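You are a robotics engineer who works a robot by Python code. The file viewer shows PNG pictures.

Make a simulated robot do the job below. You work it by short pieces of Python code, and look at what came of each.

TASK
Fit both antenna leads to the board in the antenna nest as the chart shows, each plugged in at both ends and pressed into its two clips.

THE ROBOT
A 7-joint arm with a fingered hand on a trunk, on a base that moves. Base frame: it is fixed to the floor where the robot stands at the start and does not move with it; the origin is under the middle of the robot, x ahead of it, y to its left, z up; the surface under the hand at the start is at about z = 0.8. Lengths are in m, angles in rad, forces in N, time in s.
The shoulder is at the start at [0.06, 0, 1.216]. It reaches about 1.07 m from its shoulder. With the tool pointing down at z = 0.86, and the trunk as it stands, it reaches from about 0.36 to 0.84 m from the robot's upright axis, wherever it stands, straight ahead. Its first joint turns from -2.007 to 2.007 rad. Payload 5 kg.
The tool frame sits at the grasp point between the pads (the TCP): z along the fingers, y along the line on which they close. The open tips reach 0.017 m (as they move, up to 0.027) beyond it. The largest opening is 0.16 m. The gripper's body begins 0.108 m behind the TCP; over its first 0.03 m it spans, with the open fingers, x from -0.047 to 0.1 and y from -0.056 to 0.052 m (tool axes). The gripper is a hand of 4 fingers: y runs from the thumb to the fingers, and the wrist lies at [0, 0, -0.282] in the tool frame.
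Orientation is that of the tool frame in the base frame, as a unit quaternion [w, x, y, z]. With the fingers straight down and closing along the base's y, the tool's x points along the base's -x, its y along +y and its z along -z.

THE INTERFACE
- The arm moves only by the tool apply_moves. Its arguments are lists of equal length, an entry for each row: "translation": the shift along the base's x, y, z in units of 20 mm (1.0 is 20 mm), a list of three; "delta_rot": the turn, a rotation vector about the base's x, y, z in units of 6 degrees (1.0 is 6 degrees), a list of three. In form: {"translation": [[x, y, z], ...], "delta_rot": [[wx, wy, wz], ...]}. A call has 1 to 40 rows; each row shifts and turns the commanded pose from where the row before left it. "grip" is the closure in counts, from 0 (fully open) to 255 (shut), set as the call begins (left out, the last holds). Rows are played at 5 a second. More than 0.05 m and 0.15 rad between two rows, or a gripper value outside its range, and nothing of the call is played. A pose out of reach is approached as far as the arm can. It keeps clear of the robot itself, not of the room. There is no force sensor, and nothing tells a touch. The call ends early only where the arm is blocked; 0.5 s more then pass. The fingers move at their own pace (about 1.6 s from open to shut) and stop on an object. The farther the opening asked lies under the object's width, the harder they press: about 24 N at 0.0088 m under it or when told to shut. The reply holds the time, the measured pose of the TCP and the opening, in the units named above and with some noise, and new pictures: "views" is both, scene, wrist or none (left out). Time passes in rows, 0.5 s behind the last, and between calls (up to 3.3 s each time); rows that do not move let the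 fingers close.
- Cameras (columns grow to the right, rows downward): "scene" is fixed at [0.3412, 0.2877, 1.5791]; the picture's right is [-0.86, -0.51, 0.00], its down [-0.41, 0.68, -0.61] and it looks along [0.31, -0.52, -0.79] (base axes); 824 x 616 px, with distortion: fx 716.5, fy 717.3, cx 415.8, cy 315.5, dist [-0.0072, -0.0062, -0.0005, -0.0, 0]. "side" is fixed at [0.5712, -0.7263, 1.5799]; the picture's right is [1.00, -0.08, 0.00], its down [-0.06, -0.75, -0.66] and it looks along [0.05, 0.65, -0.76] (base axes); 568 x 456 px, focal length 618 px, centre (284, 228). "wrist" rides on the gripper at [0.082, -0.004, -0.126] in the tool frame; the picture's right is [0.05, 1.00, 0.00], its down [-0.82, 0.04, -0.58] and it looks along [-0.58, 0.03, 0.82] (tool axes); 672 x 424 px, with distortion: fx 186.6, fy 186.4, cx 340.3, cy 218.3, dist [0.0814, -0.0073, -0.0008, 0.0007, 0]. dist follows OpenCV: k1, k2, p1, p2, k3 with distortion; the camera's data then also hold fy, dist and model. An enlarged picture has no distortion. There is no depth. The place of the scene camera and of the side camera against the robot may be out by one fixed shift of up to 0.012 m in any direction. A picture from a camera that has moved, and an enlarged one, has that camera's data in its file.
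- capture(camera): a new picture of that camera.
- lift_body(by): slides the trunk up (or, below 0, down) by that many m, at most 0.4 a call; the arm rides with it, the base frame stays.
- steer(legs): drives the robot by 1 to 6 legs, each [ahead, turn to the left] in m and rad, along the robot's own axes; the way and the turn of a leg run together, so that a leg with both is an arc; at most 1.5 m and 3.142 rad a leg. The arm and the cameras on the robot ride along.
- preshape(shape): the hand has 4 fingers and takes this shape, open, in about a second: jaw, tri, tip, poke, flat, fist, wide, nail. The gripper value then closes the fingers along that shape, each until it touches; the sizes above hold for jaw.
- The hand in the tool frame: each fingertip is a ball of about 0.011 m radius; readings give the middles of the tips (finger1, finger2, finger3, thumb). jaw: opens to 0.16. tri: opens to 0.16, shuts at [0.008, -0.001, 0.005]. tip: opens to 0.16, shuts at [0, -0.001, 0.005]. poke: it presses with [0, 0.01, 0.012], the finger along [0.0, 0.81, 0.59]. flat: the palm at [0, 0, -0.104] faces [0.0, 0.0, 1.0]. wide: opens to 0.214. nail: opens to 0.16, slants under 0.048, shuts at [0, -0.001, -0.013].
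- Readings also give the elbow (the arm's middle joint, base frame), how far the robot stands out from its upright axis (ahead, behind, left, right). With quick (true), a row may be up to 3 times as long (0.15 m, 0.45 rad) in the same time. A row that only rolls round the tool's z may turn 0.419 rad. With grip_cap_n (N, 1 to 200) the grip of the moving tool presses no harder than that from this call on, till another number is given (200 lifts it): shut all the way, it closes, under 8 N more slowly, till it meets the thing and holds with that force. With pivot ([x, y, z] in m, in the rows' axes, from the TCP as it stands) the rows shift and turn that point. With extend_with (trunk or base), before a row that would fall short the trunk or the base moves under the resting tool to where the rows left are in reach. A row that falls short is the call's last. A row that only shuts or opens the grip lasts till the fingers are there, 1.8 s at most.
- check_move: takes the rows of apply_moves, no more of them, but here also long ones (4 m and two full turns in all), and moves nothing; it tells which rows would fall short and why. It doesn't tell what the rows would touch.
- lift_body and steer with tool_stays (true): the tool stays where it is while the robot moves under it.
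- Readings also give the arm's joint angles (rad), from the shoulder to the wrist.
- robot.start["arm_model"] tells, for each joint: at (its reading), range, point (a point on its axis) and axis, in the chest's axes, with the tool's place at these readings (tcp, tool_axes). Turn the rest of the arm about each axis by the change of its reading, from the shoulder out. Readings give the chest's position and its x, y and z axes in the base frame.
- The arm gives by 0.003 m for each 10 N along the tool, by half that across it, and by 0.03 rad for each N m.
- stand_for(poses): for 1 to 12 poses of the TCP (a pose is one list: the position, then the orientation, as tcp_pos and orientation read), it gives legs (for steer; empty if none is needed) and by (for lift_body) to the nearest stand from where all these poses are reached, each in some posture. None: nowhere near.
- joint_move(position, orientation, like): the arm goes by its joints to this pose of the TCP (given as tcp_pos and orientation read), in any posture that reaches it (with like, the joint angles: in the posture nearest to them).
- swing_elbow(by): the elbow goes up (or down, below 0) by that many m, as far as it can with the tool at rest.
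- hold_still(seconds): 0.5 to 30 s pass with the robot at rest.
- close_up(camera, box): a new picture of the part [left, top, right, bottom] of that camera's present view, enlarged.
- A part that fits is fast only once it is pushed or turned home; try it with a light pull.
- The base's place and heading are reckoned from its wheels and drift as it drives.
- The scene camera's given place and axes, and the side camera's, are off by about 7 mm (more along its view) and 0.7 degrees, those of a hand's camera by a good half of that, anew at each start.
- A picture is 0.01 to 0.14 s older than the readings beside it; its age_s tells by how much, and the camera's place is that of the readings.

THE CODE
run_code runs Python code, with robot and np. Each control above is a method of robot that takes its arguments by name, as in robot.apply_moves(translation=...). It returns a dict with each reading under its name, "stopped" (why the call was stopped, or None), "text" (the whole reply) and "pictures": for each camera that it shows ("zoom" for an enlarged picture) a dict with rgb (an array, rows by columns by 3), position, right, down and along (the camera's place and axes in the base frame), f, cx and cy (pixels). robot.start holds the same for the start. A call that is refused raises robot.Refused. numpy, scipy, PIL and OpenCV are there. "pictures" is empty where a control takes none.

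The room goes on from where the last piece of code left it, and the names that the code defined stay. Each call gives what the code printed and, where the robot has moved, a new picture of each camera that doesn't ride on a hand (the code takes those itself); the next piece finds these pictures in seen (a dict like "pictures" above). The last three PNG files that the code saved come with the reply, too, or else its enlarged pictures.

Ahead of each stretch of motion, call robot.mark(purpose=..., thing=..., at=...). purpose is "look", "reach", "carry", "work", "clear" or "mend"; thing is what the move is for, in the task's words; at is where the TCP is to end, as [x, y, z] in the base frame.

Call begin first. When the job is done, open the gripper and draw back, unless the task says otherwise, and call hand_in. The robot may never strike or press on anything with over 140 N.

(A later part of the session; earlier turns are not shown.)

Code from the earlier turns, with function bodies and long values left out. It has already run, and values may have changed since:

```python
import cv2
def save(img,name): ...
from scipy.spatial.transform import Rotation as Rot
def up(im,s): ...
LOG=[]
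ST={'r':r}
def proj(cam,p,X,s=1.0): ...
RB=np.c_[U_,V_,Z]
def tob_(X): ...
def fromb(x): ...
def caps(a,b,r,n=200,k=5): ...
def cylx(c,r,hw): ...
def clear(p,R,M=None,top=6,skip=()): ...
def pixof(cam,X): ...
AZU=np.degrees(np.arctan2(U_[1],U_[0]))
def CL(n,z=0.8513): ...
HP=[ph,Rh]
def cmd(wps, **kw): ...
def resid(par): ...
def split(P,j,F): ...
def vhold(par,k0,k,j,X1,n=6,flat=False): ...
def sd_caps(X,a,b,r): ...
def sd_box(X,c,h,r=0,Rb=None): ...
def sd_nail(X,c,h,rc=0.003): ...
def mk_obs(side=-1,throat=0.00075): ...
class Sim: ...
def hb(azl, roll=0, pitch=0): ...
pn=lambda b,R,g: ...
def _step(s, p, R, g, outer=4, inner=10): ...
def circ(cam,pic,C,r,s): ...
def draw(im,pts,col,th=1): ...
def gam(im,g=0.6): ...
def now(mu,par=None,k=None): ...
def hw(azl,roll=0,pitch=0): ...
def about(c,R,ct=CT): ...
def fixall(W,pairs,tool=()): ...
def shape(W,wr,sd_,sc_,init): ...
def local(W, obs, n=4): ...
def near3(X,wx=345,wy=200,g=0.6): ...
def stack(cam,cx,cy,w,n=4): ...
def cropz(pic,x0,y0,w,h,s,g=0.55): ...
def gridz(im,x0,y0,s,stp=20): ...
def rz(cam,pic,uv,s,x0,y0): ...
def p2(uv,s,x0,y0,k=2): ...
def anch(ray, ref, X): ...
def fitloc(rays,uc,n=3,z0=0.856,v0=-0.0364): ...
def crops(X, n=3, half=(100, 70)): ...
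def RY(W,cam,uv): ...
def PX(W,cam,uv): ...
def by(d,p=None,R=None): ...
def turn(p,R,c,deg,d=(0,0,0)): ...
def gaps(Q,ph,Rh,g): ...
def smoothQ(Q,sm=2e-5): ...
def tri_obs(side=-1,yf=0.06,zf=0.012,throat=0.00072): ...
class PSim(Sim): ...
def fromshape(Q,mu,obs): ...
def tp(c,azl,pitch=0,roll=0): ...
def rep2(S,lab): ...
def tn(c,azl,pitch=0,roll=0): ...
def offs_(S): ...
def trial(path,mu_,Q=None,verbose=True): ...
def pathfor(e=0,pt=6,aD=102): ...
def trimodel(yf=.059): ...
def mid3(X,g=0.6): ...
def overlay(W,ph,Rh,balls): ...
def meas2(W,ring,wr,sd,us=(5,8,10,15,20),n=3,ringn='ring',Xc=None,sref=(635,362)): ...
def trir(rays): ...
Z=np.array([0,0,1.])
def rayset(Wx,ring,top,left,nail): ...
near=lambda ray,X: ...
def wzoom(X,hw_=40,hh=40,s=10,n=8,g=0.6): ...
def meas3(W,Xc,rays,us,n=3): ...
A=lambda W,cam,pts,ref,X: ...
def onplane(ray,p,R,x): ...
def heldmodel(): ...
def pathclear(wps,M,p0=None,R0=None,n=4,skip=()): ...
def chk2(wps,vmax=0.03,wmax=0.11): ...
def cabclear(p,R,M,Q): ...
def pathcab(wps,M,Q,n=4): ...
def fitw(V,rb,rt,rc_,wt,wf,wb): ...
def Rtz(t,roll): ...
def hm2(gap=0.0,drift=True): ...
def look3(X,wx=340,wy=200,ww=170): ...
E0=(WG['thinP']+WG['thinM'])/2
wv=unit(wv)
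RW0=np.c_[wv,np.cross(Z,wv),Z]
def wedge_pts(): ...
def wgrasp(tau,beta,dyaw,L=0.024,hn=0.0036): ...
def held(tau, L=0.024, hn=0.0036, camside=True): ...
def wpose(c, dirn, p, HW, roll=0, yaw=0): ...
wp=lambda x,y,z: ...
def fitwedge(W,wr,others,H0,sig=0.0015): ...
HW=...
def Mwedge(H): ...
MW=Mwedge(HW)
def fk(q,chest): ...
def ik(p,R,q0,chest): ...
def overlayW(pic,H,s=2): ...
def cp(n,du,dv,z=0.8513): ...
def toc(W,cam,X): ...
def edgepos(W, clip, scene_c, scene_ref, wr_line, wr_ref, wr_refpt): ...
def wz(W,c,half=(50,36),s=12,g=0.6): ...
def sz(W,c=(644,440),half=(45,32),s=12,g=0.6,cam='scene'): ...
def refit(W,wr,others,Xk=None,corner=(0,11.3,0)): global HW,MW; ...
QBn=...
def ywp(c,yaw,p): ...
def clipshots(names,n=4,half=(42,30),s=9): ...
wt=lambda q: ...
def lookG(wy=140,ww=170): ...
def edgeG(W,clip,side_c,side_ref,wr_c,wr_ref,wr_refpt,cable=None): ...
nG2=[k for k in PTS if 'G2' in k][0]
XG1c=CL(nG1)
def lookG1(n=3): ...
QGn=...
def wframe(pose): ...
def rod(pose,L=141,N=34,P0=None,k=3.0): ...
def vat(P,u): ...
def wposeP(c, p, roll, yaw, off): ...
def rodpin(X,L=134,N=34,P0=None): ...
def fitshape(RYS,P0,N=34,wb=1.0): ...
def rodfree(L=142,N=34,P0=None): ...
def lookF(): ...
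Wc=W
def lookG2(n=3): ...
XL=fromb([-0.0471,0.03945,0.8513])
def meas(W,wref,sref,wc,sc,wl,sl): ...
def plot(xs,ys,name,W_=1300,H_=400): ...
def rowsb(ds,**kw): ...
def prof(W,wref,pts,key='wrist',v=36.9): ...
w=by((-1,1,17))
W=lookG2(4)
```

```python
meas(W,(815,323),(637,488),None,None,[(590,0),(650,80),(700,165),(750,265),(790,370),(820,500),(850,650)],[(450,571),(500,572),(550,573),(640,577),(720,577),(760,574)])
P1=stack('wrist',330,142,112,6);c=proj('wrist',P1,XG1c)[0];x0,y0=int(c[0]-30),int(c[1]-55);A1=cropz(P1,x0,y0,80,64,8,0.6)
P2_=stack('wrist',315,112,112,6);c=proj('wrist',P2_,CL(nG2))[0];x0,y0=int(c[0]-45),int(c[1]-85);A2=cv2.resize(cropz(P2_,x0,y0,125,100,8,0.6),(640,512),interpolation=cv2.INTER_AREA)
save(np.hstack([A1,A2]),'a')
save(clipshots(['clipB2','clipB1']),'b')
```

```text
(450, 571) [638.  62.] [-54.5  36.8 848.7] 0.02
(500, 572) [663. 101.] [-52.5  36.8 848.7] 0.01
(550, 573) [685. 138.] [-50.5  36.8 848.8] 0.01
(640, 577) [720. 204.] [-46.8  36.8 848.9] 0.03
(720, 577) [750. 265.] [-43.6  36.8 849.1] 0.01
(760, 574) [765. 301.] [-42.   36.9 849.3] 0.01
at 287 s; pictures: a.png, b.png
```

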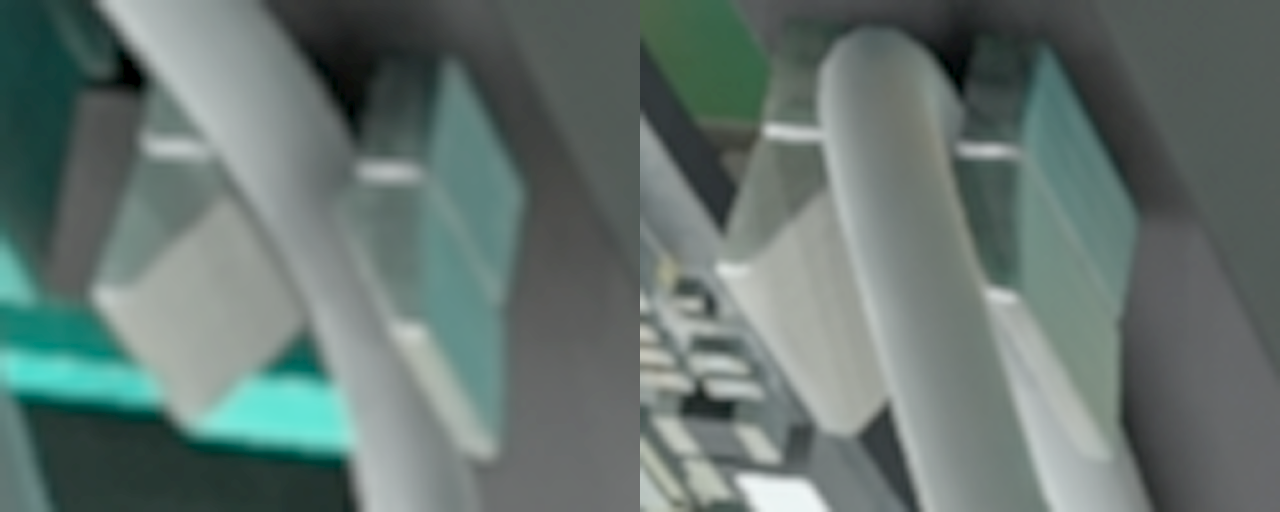

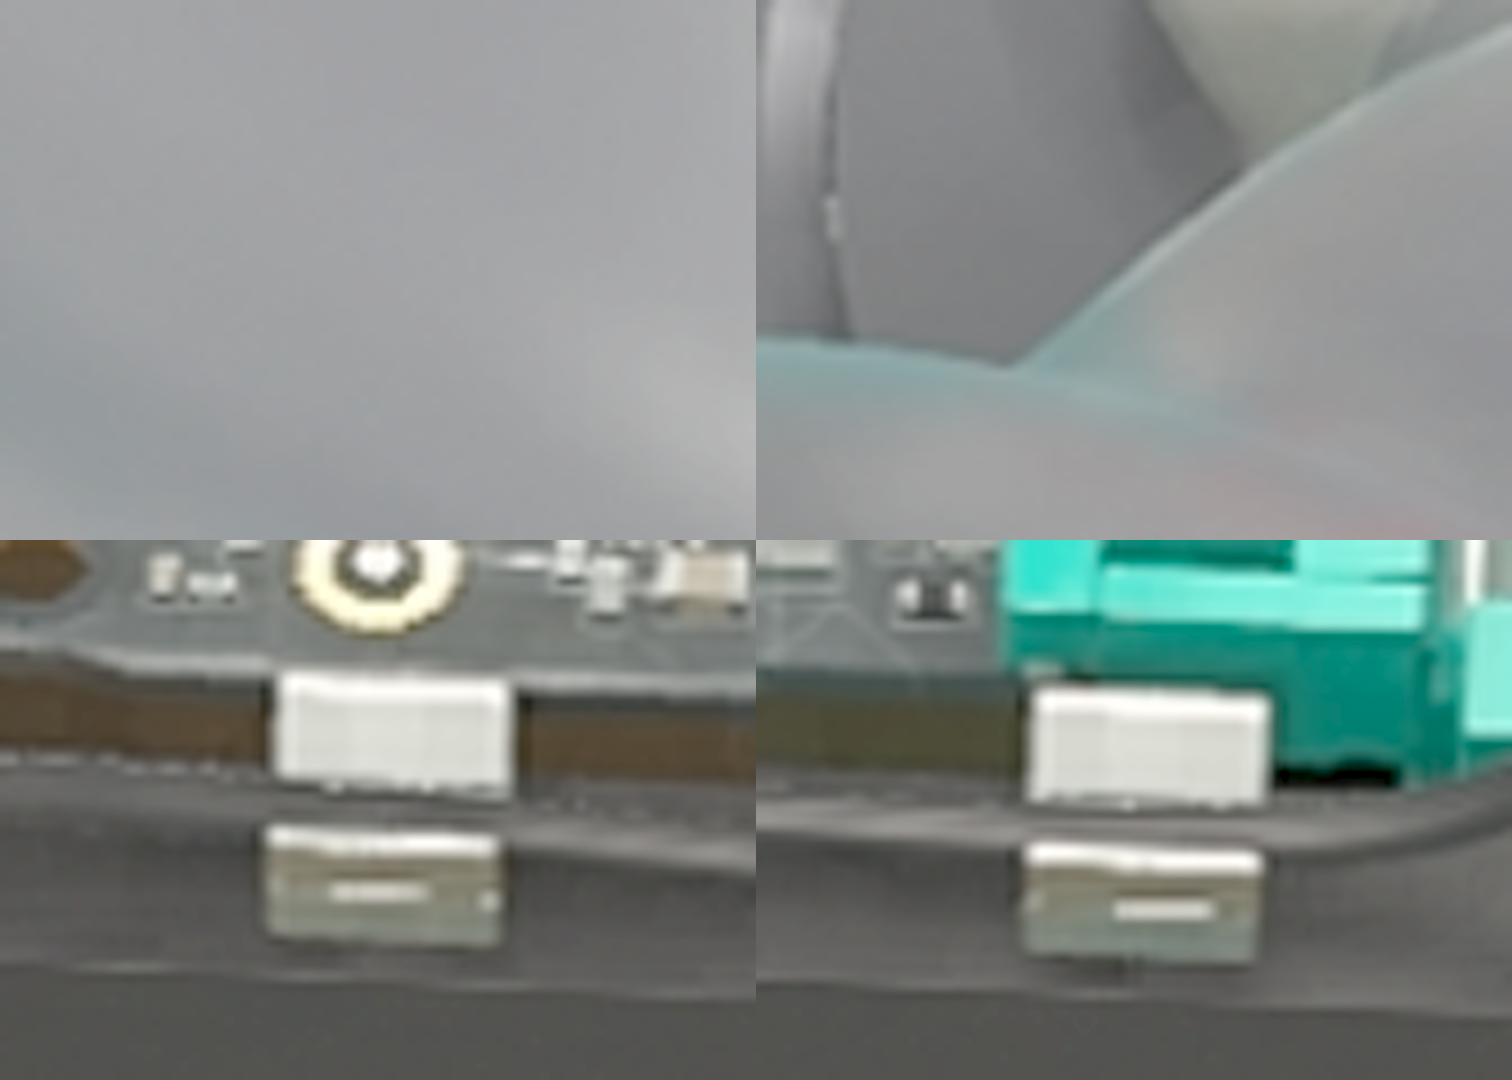

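```python
c=proj('wrist',P1,XG1c)[0];Wq={'tips':P1,'side':W['side'],'o':dict(wrist=(8,int(c[0]-30),int(c[1]-55)),side=W['o']['side'])}
rw=RY(Wq,'wrist',(447,393));rs=RY(Wq,'side',(637,488))
def onplane(ray,ax,val):
    o,d=ray;p=np.array([0,0,0.85]);p[ax]=val/1000;Y=o+d*((fromb(p)-o)@RB[:,ax])/(d@RB[:,ax]);return (tob_(Y)*1000).round(2)
for nm,q in(('in top',(105,295)),('out top',(405,330)),('in nose',(228,200)),('out nose',(333,205)),('in step',(175,148)),('out step',(388,170)),('out foot',(450,58))):
    print(nm,onplane(anch(RY(Wq,'wrist',q),rw,XL),0,-50.1))
# side view of each clip: far lip's top line against the lead's middle at both clip ends
imgs=[]
for nm in('clipB2','clipB1','clipG1'):
    X=CL(nm)-Z*0.002;u=pixof('side',X);Ps=stack('side',u[0],u[1],90,8);c=proj('side',Ps,X)[0].astype(int);imgs.append((nm,Ps,c[0]-30,c[1]-22))
c=proj('side',Wc['side'],CL(nG2)-Z*0.002)[0].astype(int);imgs.append(('clipG2',Wc['side'],c[0]-30,c[1]-22))
T_=[cropz(p,x,y,60,44,11,0.55) for _,p,x,y in imgs];save(np.vstack([np.hstack(T_[:2]),np.hstack(T_[2:])]),'a')
```

```text
in top [-50.1   34.44 851.35]
out top [-50.1   39.38 851.33]
in nose [-50.1   36.16 849.6 ]
out nose [-50.1   37.87 849.48]
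in step [-50.1   35.15 848.87]
out step [-50.1   38.65 848.82]
out foot [-50.1   39.33 846.92]
at 287 s; pictures: a.png
```

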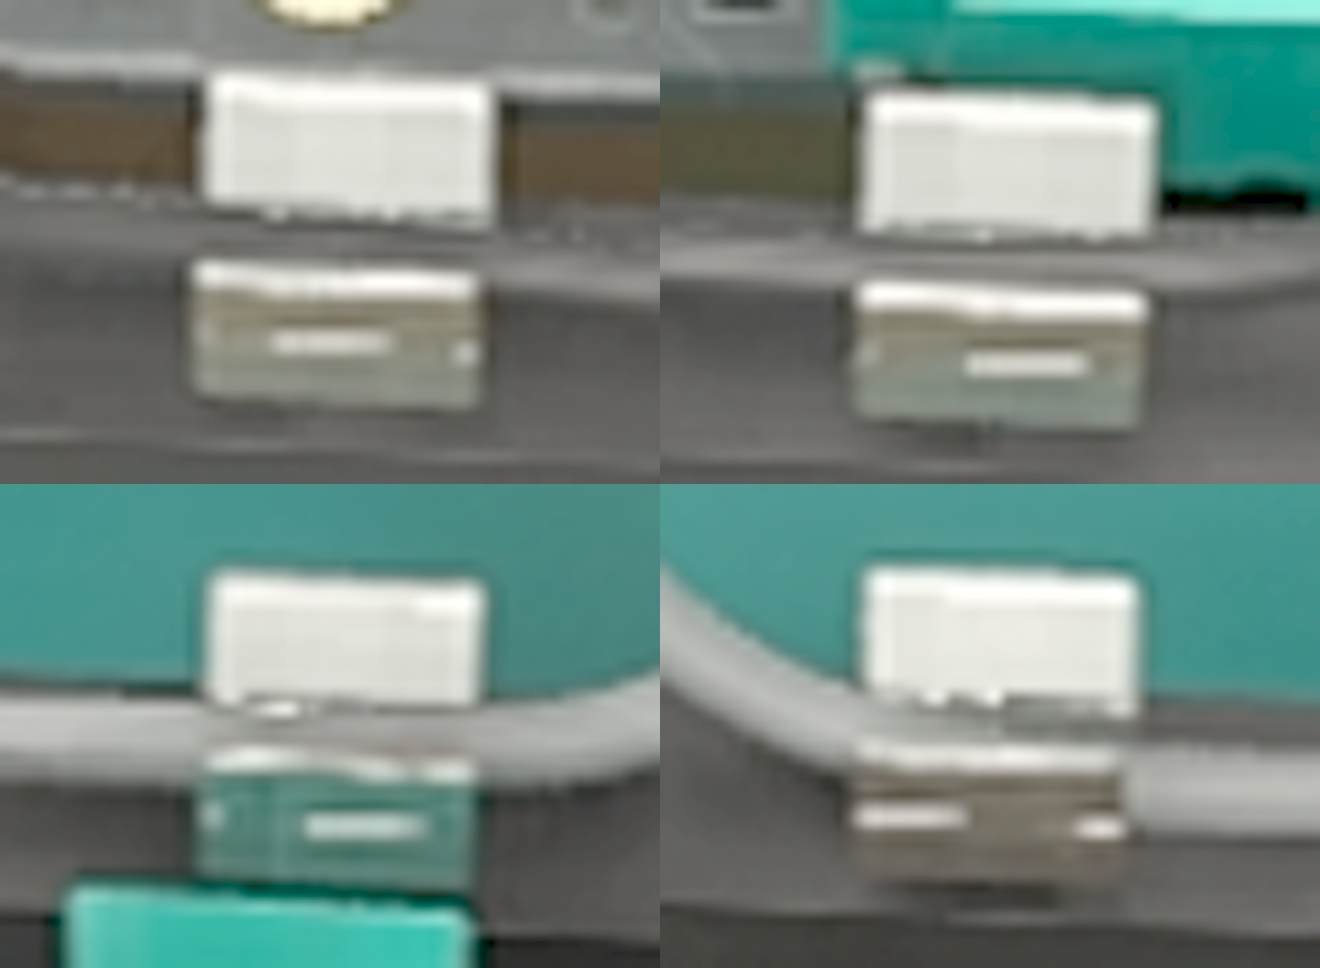

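```python
last=None
for r_ in LOG:
    t=np.array(r_['fingertips']);key=(round(t[0][1],3),round(t[0][2],3),round(r_['opening'],3))
    if last is None or np.abs(np.array(key)-last).max()>0.002:
        if r_['time']>90: print(r_['time'],r_['tcp_pos'],r_['opening'],r_['fingertips'])
        last=np.array(key)
print('E0',E0,tob_(E0)*1000,'wv',wv,'RW0',RW0.round(3))
pw,Rpk=wgrasp(10,2.5,4,hn=0.0024);print(pw,Rpk.round(3))
Rp=RW0@HW[1].T;pp=E0-Rp@HW[0];print(pp,Rp.round(3));print(clear(pp,Rp,MW,top=8,skip=('orange',)))
print(MW.keys())
```

```text
114.4 [0.6065, -0.1974, 0.9412] 0.0956 [[0.03, 0.1192, -0.0098], [0.0005, 0.0585, 0.0059], [-0.0302, 0.1247, -0.0151], [0.0, -0.0608, 0.0038]]
122.8 [0.6364, -0.197, 0.8769] 0.0247 [[0.0304, 0.119, -0.0105], [0.0, 0.0235, 0.0062], [-0.0298, 0.1236, -0.0143], [-0.0002, -0.024, 0.0047]]
125.7 [0.6391, -0.1939, 0.8857] 0.0 [[0.0298, 0.0995, 0.0015], [-0.0001, 0.0074, 0.0085], [-0.0299, 0.0997, 0.0017], [0.0004, -0.0127, 0.0048]]
134.0 [0.6074, -0.1308, 0.8627] 0.0974 [[0.0303, 0.1251, -0.0146], [0.0002, 0.0588, 0.0062], [-0.029, 0.124, -0.0141], [0.0003, -0.0608, 0.0033]]
138.7 [0.6085, -0.1317, 0.8451] 0.0987 [[0.0303, 0.1251, -0.0146], [-0.0007, 0.0611, 0.0059], [-0.029, 0.124, -0.0141], [0.0003, -0.0608, 0.0033]]
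140.8 [0.5912, -0.0672, 0.9159] 0.0971 [[0.0303, 0.1251, -0.0146], [0.0, 0.0576, 0.0069], [-0.029, 0.124, -0.0141], [0.0003, -0.0608, 0.0033]]
144.8 [0.5705, 0.034, 0.8521] 0.0147 [[0.0302, 0.1247, -0.015], [0.0005, 0.0157, -0.0117], [-0.029, 0.124, -0.0141], [-0.0001, -0.0208, -0.0142]]
150.5 [0.5701, 0.0298, 0.8305] 0.0 [[0.0297, 0.0996, 0.0024], [0.0, 0.0077, -0.0122], [-0.0297, 0.1007, 0.002], [0.0003, -0.0139, -0.0139]]
155.2 [0.5695, -0.1336, 0.8785] 0.0 [[0.0296, 0.0953, 0.004], [-0.0007, 0.0075, -0.0116], [-0.0298, 0.0948, 0.0042], [-0.0001, -0.0132, -0.0127]]
160.8 [0.5678, -0.1345, 0.8654] 0.0 [[0.03, 0.1116, -0.0053], [-0.0007, 0.0075, -0.0116], [-0.0298, 0.1112, -0.0044], [0.0005, -0.0138, -0.0134]]
167.8 [0.7862, -0.0637, 0.8209] 0.0146 [[0.0302, 0.124, -0.0148], [-0.0005, 0.0181, -0.0105], [-0.0296, 0.1242, -0.0146], [0.0005, -0.0203, -0.0148]]
172.6 [0.7744, -0.0639, 0.8429] 0.0003 [[0.0303, 0.1013, 0.0018], [-0.0007, 0.009, -0.0111], [-0.0301, 0.1016, 0.001], [0.0004, -0.0124, -0.0142]]
178.1 [0.7047, -0.1428, 0.8768] 0.0003 [[0.0296, 0.0952, 0.0039], [-0.0007, 0.009, -0.0111], [-0.0306, 0.0953, 0.0043], [0.0006, -0.0128, -0.0132]]
183.8 [0.7011, -0.1422, 0.8647] 0.0003 [[0.03, 0.1133, -0.0055], [-0.0007, 0.009, -0.0111], [-0.03, 0.113, -0.0065], [0.0006, -0.0128, -0.0132]]
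190.4 [0.6533, -0.1369, 0.9795] 0.0238 [[0.0292, 0.1254, -0.0154], [0.0001, 0.0222, -0.0117], [-0.0299, 0.1235, -0.0147], [-0.0002, -0.0248, -0.0145]]
196.2 [0.6367, -0.1201, 0.8869] 0.0001 [[0.0301, 0.0998, 0.0016], [0.0003, 0.0053, -0.0105], [-0.0297, 0.1004, 0.0016], [-0.0006, -0.0105, -0.013]]
204.6 [0.7924, -0.1376, 0.8236] 0.029 [[0.0295, 0.1234, -0.0141], [-0.0003, 0.0263, -0.0119], [-0.0306, 0.1247, -0.0149], [0.0, -0.0266, -0.0146]]
209.3 [0.7952, -0.1406, 0.8293] 0.0136 [[0.0298, 0.0951, 0.005], [0.0005, 0.0164, -0.0119], [-0.0303, 0.0959, 0.0038], [-0.0001, -0.0218, -0.0145]]
210.7 [0.7961, -0.1402, 0.8401] 0.0113 [[0.0301, 0.0946, 0.0033], [0.0001, 0.0158, -0.0111], [-0.0297, 0.095, 0.0048], [0.0003, -0.0212, -0.0129]]
E0 [ 0.8132 -0.1502  0.8005] [114.284   31.9601 800.5   ] wv [ 0.875  -0.4841  0.    ] RW0 [[ 0.875  0.484  0.   ]
 [-0.484  0.875  0.   ]
 [ 0.    -0.     1.   ]]
[ 0.7921 -0.1391  0.8019] [[ 0.896 -0.421  0.139]
 [-0.409 -0.906 -0.112]
 [ 0.173  0.044 -0.984]]
[ 0.7905 -0.1401  0.802 ] [[ 0.86  -0.478  0.177]
 [-0.478 -0.877 -0.044]
 [ 0.176 -0.047 -0.983]]
[(-23.5, 'park3d', 'table'), (-12.9, 'park1d', 'table'), (0.2, 'wedge', 'table'), (1.1, 'fnail', 'table'), (1.7, 'ftip', 'table'), (2.0, 'tnail', 'table'), (3.4, 'ttip', 'table'), (7.8, 'fdip', 'table')]
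dict_keys(['ftip', 'ttip', 'fnail', 'tnail', 'fdip', 'tdip', 'palm', 'cam', 'box', 'park1d', 'park3d', 'wedge'])
at 287 s; pictures: none, as the robot has not moved
```

```python
print('AZU',AZU)
def Mspare(y,z):
    M={k:v for k,v in MW.items() if not k.startswith('park')}
    for nm,x in(('park1',.03),('park3',-.03)):
        tip=np.array([x,y,z]);dj=tip+np.array([0,-.0125,-.0225]) if y>0.11 else tip+np.array([0,-.007,-.025])
        M[nm]=np.vstack([caps(tip,dj,.0115,150),cylx(dj,.0125,.0135),caps(dj,[x,.04,-.11],.015,80,8)])
    return M
def placepose(roll,dz=0.0,shift=(0,0),dyaw=0,pit=0):
    Rw_=Rot.from_rotvec(Z*np.radians(dyaw)).as_matrix()@RW0
    Rw_=Rot.from_rotvec(-Rw_[:,0]*np.radians(roll)).as_matrix()@Rot.from_rotvec(Rw_[:,1]*np.radians(pit)).as_matrix()@Rw_
    R=Rw_@HW[1].T;p=E0+RB@np.array([shift[0],shift[1],0])/1000-R@HW[0]
    zmin=min((p+MW[k]@R.T)[:,2].min() for k in('wedge','tnail','fnail','ttip','ftip'));return p+Z*(0.8003-zmin+dz),R
for (y,z) in((.124,-.0148),(.112,-.005),(.095,.004)):
    M=Mspare(y,z)
    for roll in(5,8,11,14):
        w=placepose(roll);print((y,z),roll,w[0].round(4),clear(*w,M,top=12,skip=('orange',))[:12:1][:9])
```

```text
AZU -7.898362852553507
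(0.124, -0.0148) 5 [ 0.7905 -0.14    0.803 ] [(-2.1, 'park3', 'plate'), (0.0, 'wedge', 'table'), (1.8, 'tnail', 'table'), (2.7, 'ttip', 'table'), (3.2, 'fnail', 'table'), (4.2, 'ftip', 'table'), (7.0, 'tdip', 'table'), (12.2, 'fdip', 'table'), (16.1, 'park1', 'table')]
(0.124, -0.0148) 8 [ 0.7906 -0.1399  0.8037] [(0.0, 'wedge', 'table'), (0.3, 'park3', 'bar'), (1.8, 'tnail', 'table'), (2.4, 'ttip', 'table'), (4.6, 'fnail', 'table'), (5.5, 'tdip', 'table'), (5.7, 'ftip', 'table'), (15.0, 'fdip', 'table'), (23.2, 'park1', 'table')]
(0.124, -0.0148) 11 [ 0.7906 -0.1398  0.8043] [(0.0, 'wedge', 'table'), (1.8, 'park3', 'bar'), (1.8, 'tnail', 'table'), (2.0, 'ttip', 'table'), (3.8, 'tdip', 'table'), (5.9, 'fnail', 'table'), (7.2, 'ftip', 'table'), (17.6, 'fdip', 'table'), (30.1, 'park1', 'table')]
(0.124, -0.0148) 14 [ 0.7907 -0.1397  0.805 ] [(0.0, 'wedge', 'table'), (1.6, 'ttip', 'table'), (1.8, 'tnail', 'table'), (2.1, 'tdip', 'table'), (3.0, 'park3', 'bar'), (7.0, 'fnail', 'table'), (8.7, 'ftip', 'table'), (20.1, 'fdip', 'table'), (34.5, 'cam', 'chart')]
(0.112, -0.005) 5 [ 0.7905 -0.14    0.803 ] [(-4.8, 'park3', 'plate'), (0.0, 'wedge', 'table'), (1.8, 'tnail', 'table'), (2.7, 'ttip', 'table'), (3.2, 'fnail', 'table'), (4.2, 'ftip', 'table'), (5.9, 'park1', 'table'), (7.0, 'tdip', 'table'), (12.2, 'fdip', 'table')]
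(0.112, -0.005) 8 [ 0.7906 -0.1399  0.8037] [(-4.8, 'park3', 'plate'), (0.0, 'wedge', 'table'), (1.8, 'tnail', 'table'), (2.4, 'ttip', 'table'), (4.6, 'fnail', 'table'), (5.5, 'tdip', 'table'), (5.7, 'ftip', 'table'), (12.5, 'park1', 'table'), (15.0, 'fdip', 'table')]
(0.112, -0.005) 11 [ 0.7906 -0.1398  0.8043] [(-0.7, 'park3', 'plate'), (0.0, 'wedge', 'table'), (1.8, 'tnail', 'table'), (2.0, 'ttip', 'table'), (3.8, 'tdip', 'table'), (5.9, 'fnail', 'table'), (7.2, 'ftip', 'table'), (17.6, 'fdip', 'table'), (18.8, 'park1', 'table')]
(0.112, -0.005) 14 [ 0.7907 -0.1397  0.805 ] [(0.0, 'wedge', 'table'), (1.6, 'ttip', 'table'), (1.8, 'tnail', 'table'), (2.1, 'tdip', 'table'), (3.4, 'park3', 'bar'), (7.0, 'fnail', 'table'), (8.7, 'ftip', 'table'), (20.1, 'fdip', 'table'), (25.1, 'park1', 'table')]
(0.095, 0.004) 5 [ 0.7905 -0.14    0.803 ] [(-14.1, 'park3', 'table'), (-3.6, 'park1', 'table'), (0.0, 'wedge', 'table'), (1.8, 'tnail', 'table'), (2.7, 'ttip', 'table'), (3.2, 'fnail', 'table'), (4.2, 'ftip', 'table'), (7.0, 'tdip', 'table'), (12.2, 'fdip', 'table')]
(0.095, 0.004) 8 [ 0.7906 -0.1399  0.8037] [(-8.4, 'park3', 'table'), (0.0, 'wedge', 'table'), (1.8, 'tnail', 'table'), (2.1, 'park1', 'table'), (2.4, 'ttip', 'table'), (4.6, 'fnail', 'table'), (5.5, 'tdip', 'table'), (5.7, 'ftip', 'table'), (15.0, 'fdip', 'table')]
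(0.095, 0.004) 11 [ 0.7906 -0.1398  0.8043] [(-3.1, 'park3', 'plate'), (0.0, 'wedge', 'table'), (1.8, 'tnail', 'table'), (2.0, 'ttip', 'table'), (3.8, 'tdip', 'table'), (5.9, 'fnail', 'table'), (7.2, 'ftip', 'table'), (7.6, 'park1', 'table'), (17.6, 'fdip', 'table')]
(0.095, 0.004) 14 [ 0.7907 -0.1397  0.805 ] [(-1.1, 'park3', 'plate'), (0.0, 'wedge', 'table'), (1.6, 'ttip', 'table'), (1.8, 'tnail', 'table'), (2.1, 'tdip', 'table'), (7.0, 'fnail', 'table'), (8.7, 'ftip', 'table'), (13.1, 'park1', 'table'), (20.1, 'fdip', 'table')]
at 287 s; pictures: none, as the robot has not moved
```

```python
for dyaw,sh in((7,(2,0)),(9,(3,0))):
  for (y,z),roll in(((.124,-.0148),5),((.124,-.0148),9),((.112,-.005),9),((.095,.004),13)):
    M=Mspare(y,z);w=placepose(roll,dyaw=dyaw,shift=sh);print(dyaw,(y,z),roll,[c for c in clear(*w,M,top=12,skip=('orange',)) if c[1] in('park3','park1','cam','palm','tdip')])
wP=placepose(9,dyaw=9,shift=(3,0))
QGf=np.array([(-47,37,849),(-38,37.5,851),(-31,40,862),(-27,42,878),(-20,41,893),(-10,34,899),(-2,27,890),(0,26,870)])/1000
wps=[wpose([-54,42,925],-1,52,HW,roll=-2,yaw=-14),ywp([-62,36,972],125,36),ywp([-35,5,975],55,24),ywp([55,22,940],8,8),(wP[0]+Z*0.075,wP[1]),(wP[0]+Z*0.028,wP[1])]
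pathclear(wps,MW,skip=('orange',))
for Q in(QBn,QGn,QGf): pathcab(wps,MW,Q)
chk2(wps,0.03,0.13)
```

```text
7 (0.124, -0.0148) 5 [(5.5, 'park3', 'table'), (7.0, 'tdip', 'table'), (16.1, 'park1', 'table'), (32.8, 'palm', 'plug_antG'), (41.8, 'cam', 'chart')]
7 (0.124, -0.0148) 9 [(4.9, 'tdip', 'table'), (12.1, 'park3', 'plate'), (25.5, 'park1', 'table'), (36.0, 'palm', 'plug_antG'), (39.3, 'cam', 'chart')]
7 (0.112, -0.005) 9 [(4.1, 'park3', 'plate'), (4.9, 'tdip', 'table'), (14.6, 'park1', 'table'), (36.0, 'palm', 'plug_antG'), (39.3, 'cam', 'chart')]
7 (0.095, 0.004) 13 [(1.0, 'park3', 'table'), (2.7, 'tdip', 'table'), (11.3, 'park1', 'table'), (36.5, 'cam', 'chart'), (39.5, 'palm', 'plug_antG')]
9 (0.124, -0.0148) 5 [(5.5, 'park3', 'table'), (7.0, 'tdip', 'table'), (16.1, 'park1', 'table'), (33.6, 'palm', 'plug_antG'), (41.4, 'cam', 'chart')]
9 (0.124, -0.0148) 9 [(4.9, 'tdip', 'table'), (15.1, 'park3', 'table'), (25.5, 'park1', 'table'), (36.6, 'palm', 'plug_antG'), (39.1, 'cam', 'chart')]
9 (0.112, -0.005) 9 [(4.2, 'park3', 'table'), (4.9, 'tdip', 'table'), (14.6, 'park1', 'table'), (36.6, 'palm', 'plug_antG'), (39.1, 'cam', 'chart')]
9 (0.095, 0.004) 13 [(1.0, 'park3', 'table'), (2.7, 'tdip', 'table'), (11.3, 'park1', 'table'), (36.5, 'cam', 'chart'), (39.5, 'palm', 'plug_antG')]
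0 [(27.3, 'wedge', 'clipG1'), (42.6, 'wedge', 'clipG1'), (58.1, 'wedge', 'clipG1'), (73.5, 'wedge', 'coin')]
1 [(84.6, 'wedge', 'coin'), (95.4, 'wedge', 'plug_antG'), (105.0, 'wedge', 'plug_antG'), (107.0, 'park1d', 'plug_antG')]
2 [(100.4, 'park1d', 'plug_antG'), (100.8, 'park1d', 'plug_antG'), (103.5, 'park1d', 'plug_antB'), (101.0, 'park1d', 'plug_antB')]
3 [(98.0, 'wedge', 'plug_antG'), (88.1, 'wedge', 'plug_antG'), (83.3, 'wedge', 'plug_antG'), (73.7, 'park3d', 'plug_antB')]
4 [(61.3, 'park3d', 'plug_antB'), (50.1, 'park3d', 'plug_antB'), (41.5, 'park3d', 'plug_antB'), (34.8, 'park3d', 'plug_antB')]
5 [(31.0, 'park3d', 'plug_antB'), (27.7, 'park3d', 'plug_antB'), (25.4, 'park3d', 'bar'), (21.4, 'park3d', 'plate')]
0 [(40.1, 'tdip'), (52.6, 'tdip'), (66.0, 'tdip'), (79.2, 'ttip')]
1 [(83.3, 'tdip'), (89.1, 'tdip'), (97.6, 'tdip'), (108.1, 'tdip')]
2 [(104.5, 'wedge'), (98.4, 'wedge'), (88.9, 'park1d'), (85.7, 'park1d')]
3 [(78.5, 'wedge'), (73.8, 'wedge'), (67.9, 'wedge'), (60.9, 'park3d')]
4 [(52.2, 'park3d'), (41.8, 'park3d'), (33.7, 'park3d'), (32.1, 'park3d')]
5 [(29.4, 'park3d'), (26.8, 'park3d'), (25.4, 'park3d'), (24.1, 'park3d')]
0 [(40.6, 'tdip'), (52.8, 'tdip'), (61.9, 'wedge'), (67.0, 'wedge')]
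1 [(68.7, 'wedge'), (73.1, 'wedge'), (79.6, 'wedge'), (88.1, 'wedge')]
2 [(91.0, 'wedge'), (95.7, 'wedge'), (101.1, 'tdip'), (106.6, 'tdip')]
3 [(106.0, 'tdip'), (109.6, 'tdip'), (117.7, 'wedge'), (126.3, 'wedge')]
4 [(133.9, 'wedge'), (140.9, 'wedge'), (148.4, 'wedge'), (151.3, 'park3d')]
5 [(148.3, 'park3d'), (144.9, 'park3d'), (140.2, 'box'), (134.2, 'box')]
0 [(20.8, 'wedge'), (28.1, 'wedge'), (36.3, 'wedge'), (45.9, 'wedge')]
1 [(54.8, 'wedge'), (64.1, 'wedge'), (73.7, 'wedge'), (82.9, 'park1d')]
2 [(78.2, 'park1d'), (80.0, 'wedge'), (81.3, 'wedge'), (85.0, 'wedge')]
3 [(69.2, 'wedge'), (60.7, 'wedge'), (58.3, 'wedge'), (50.2, 'wedge')]
4 [(38.3, 'wedge'), (38.6, 'wedge'), (46.0, 'wedge'), (59.0, 'wedge')]
5 [(54.8, 'park3d'), (49.4, 'park3d'), (44.0, 'park3d'), (39.8, 'park3d')]
31 rows every row is in reach
fingertips at the last pose, as now bent (base frame): [[0.788, -0.242, 0.844], [0.784, -0.157, 0.845], [0.732, -0.224, 0.832], [0.796, -0.122, 0.843]]
at 287 s; pictures: scene, side
```

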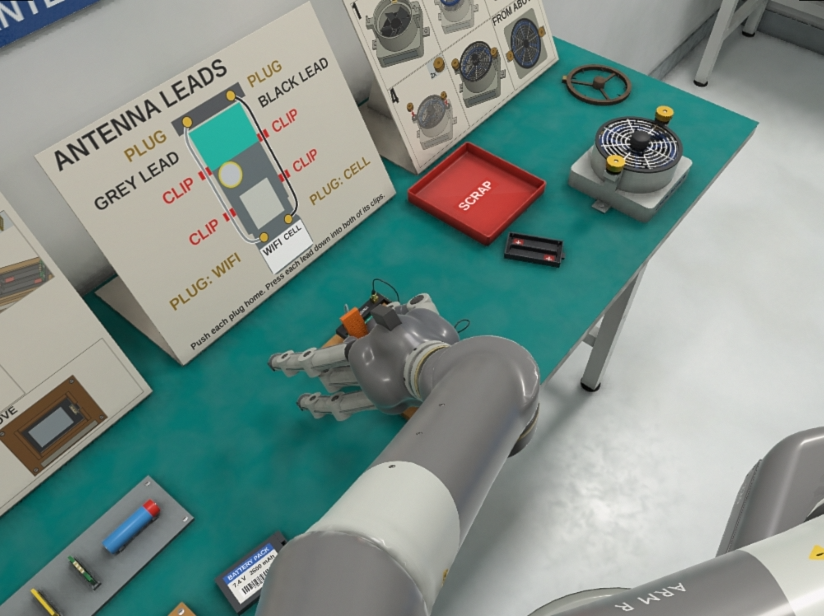

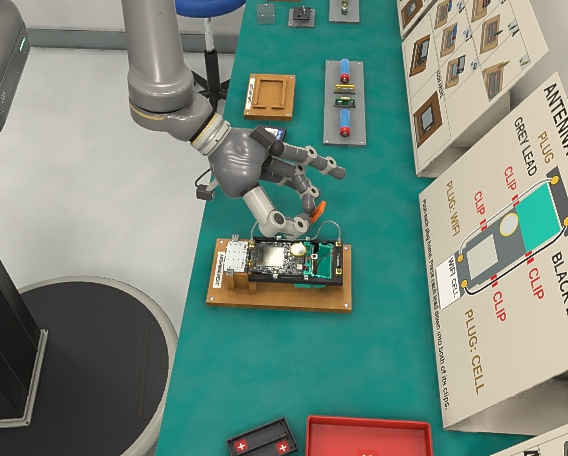

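```python
robot.mark(purpose='carry',thing='the orange wedge back to its place',at=wP[0].tolist())
r=cmd(wps,vmax=0.03,wmax=0.13)
Xe=HP[0]+HP[1]@HW[0]
W={'pose':ST['r'],'tips':stack('wrist',336,190,230,2),'o':dict(wrist=(2,0,0),side=(2,0,0),scene=(1.5,0,0))}
u=pixof('side',fromb([0.05,0,0.83]));W['side']=stack('side',u[0],u[1],150,2);u=pixof('scene',fromb([0.0,0,0.84]));W['scene']=stack('scene',u[0],u[1],240,2)
save(gam(up(W['tips']['rgb'],2),.7),'a');save(gam(up(W['side']['rgb'],2),.7),'b');save(gam(up(W['scene']['rgb'],1.5),.7),'c')
```

```text
t 293.9 stopped None tcp [0.7913, -0.1435, 0.8311] q [0.069, 0.981, -0.163, 0.08] open 0.0106 
 tips [[0.0306, 0.0946, 0.0038], [0.0003, 0.0162, -0.011], [-0.0297, 0.095, 0.0048], [0.0008, -0.0209, -0.0133]] 
 joints [-0.202, 1.089, -0.538, 1.484, 0.445, 0.66, 1.187] chest [0.0832, -0.0013, 1.2184]
at 294 s; pictures: scene, side, a.png, b.png, c.png
```

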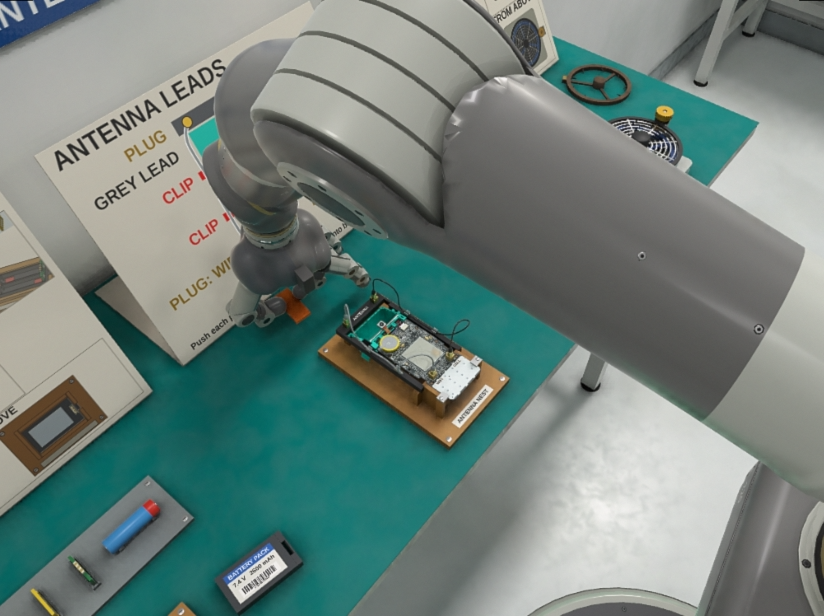

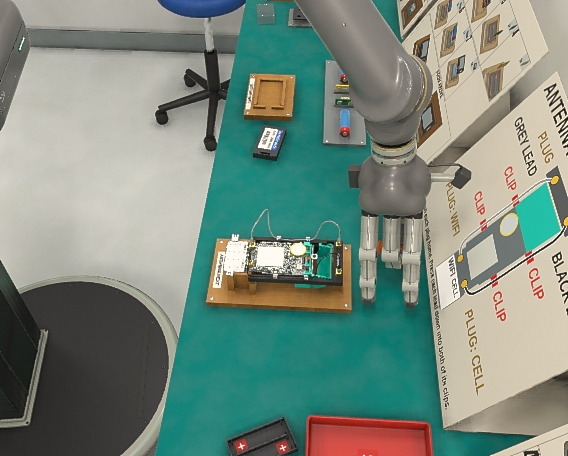

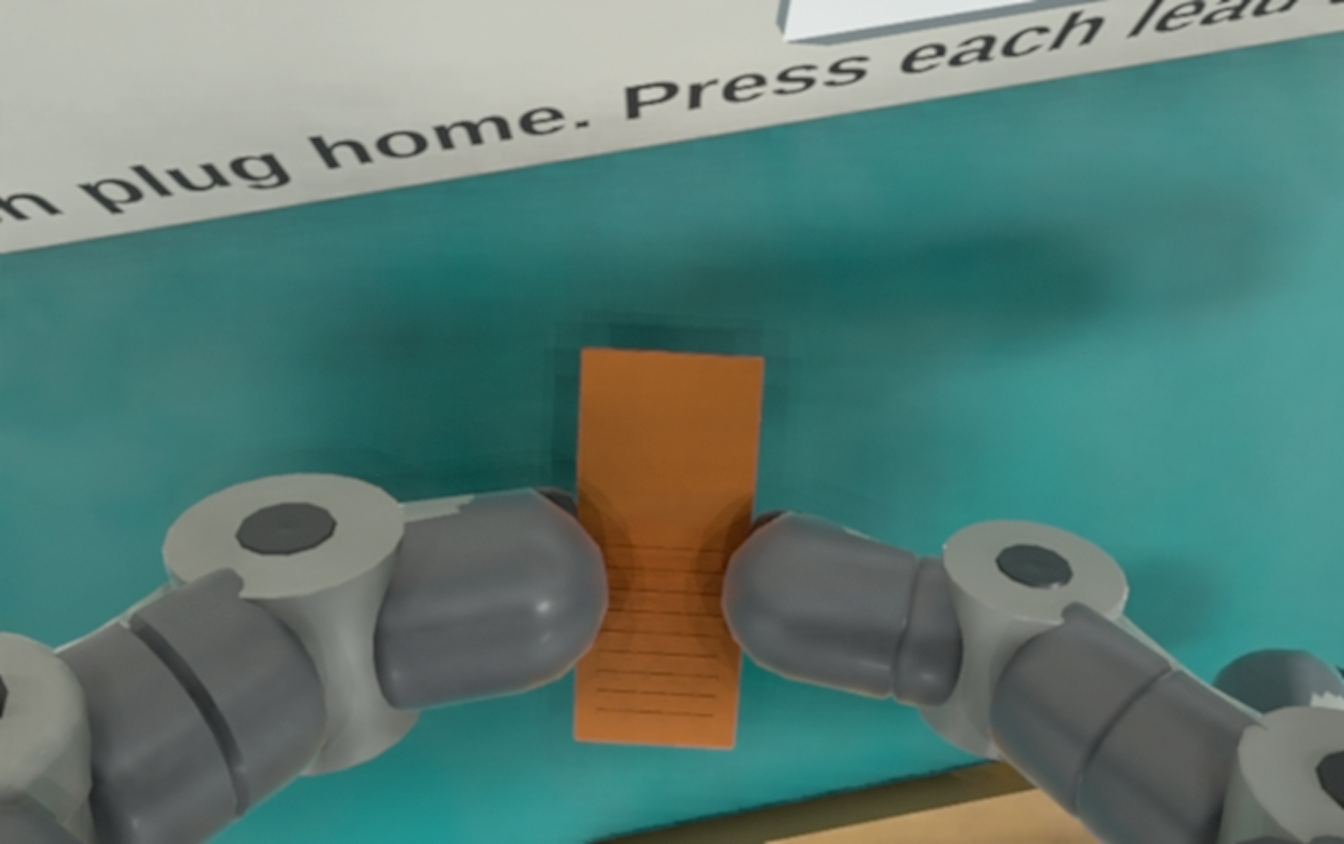

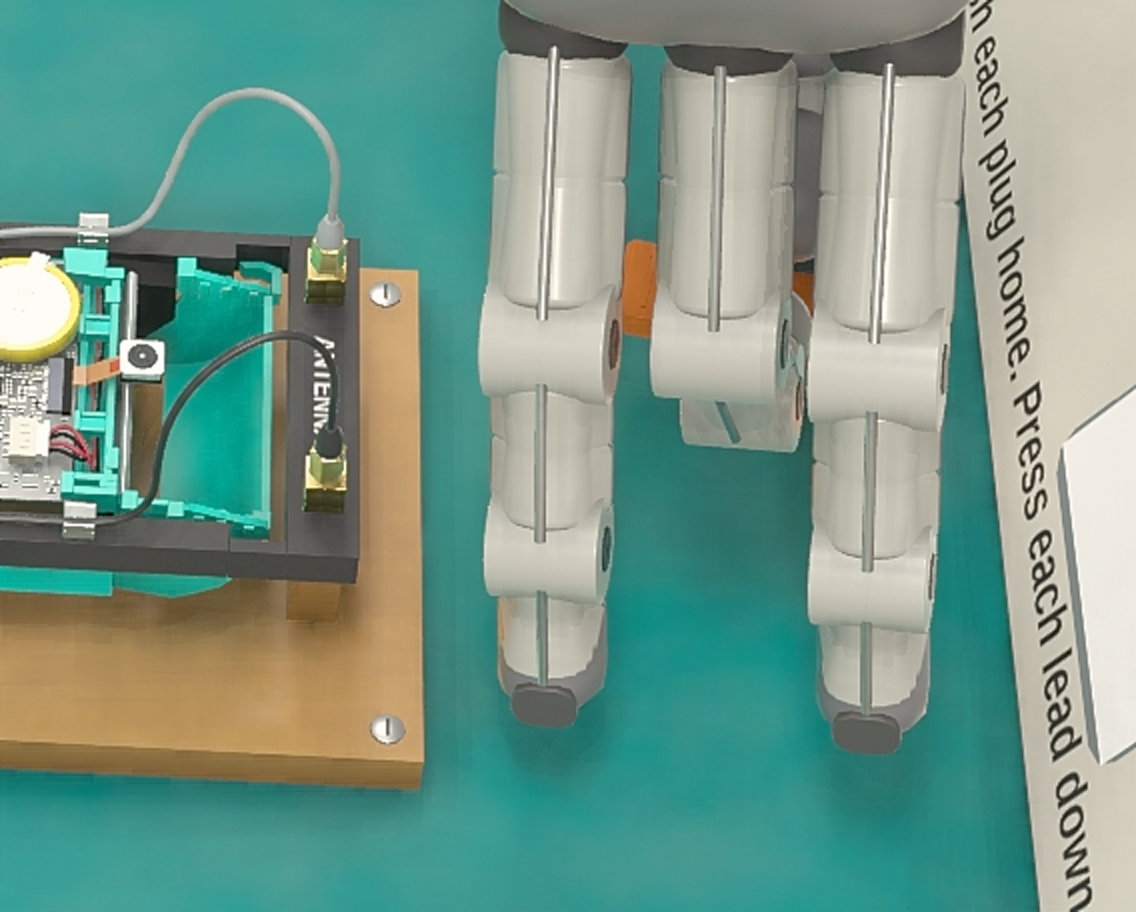

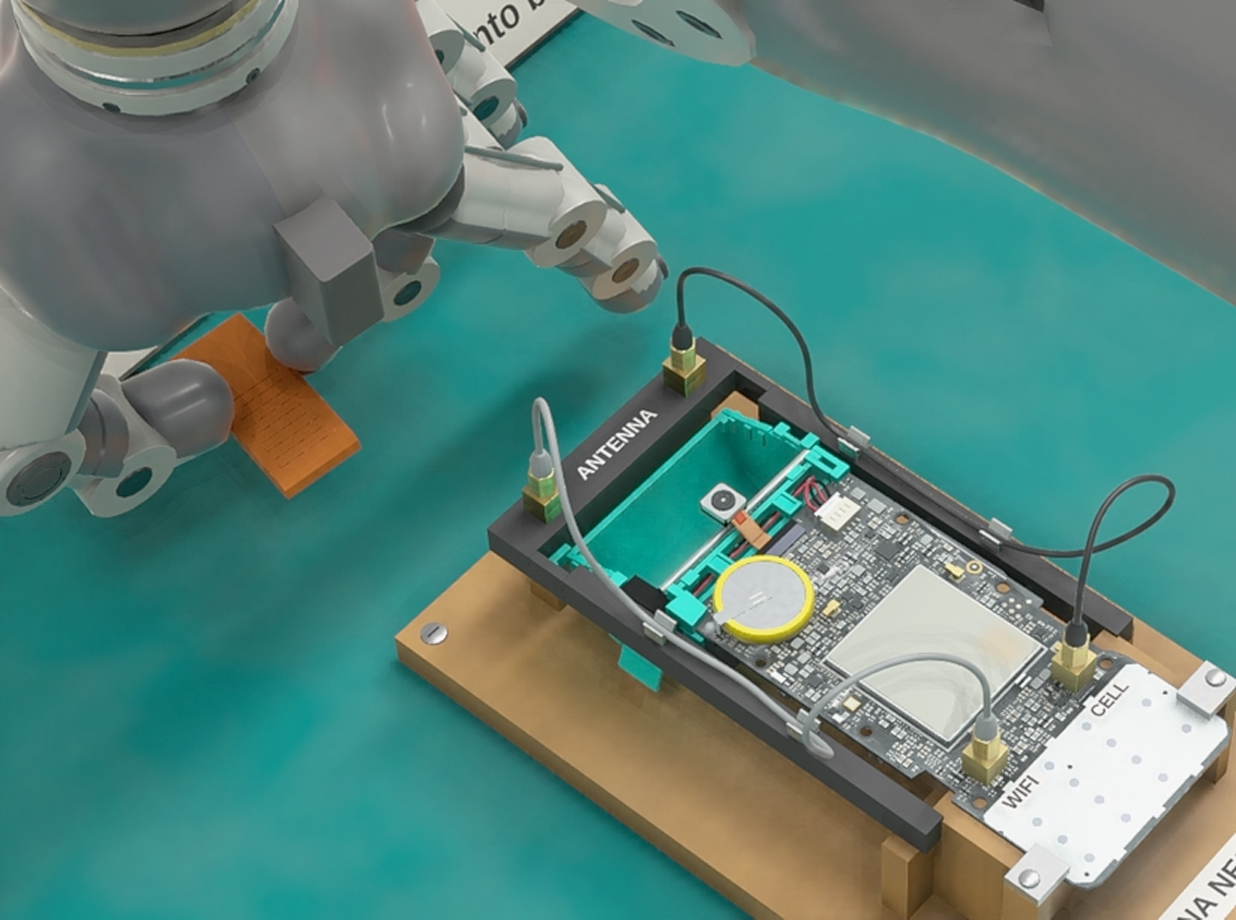

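```python
save(clipshots(['clipG2','clipG1'],n=6),'a');save(clipshots(['clipB2','clipB1'],n=6),'b')
rows=[]
for cam,w in(('scene',130),('side',90)):
    row=[]
    for nm in('antG','wifi','antB','cell'):
        X=CL(nm,0.859);u=pixof(cam,X);Pq=stack(cam,u[0],u[1],w,4);c=proj(cam,Pq,X)[0].astype(int);row.append(cropz(Pq,c[0]-40,c[1]-55,80,110,4,0.65))
    rows.append(np.hstack(row))
save(np.vstack(rows),'c')
```

```text
at 294 s; pictures: a.png, b.png, c.png
```

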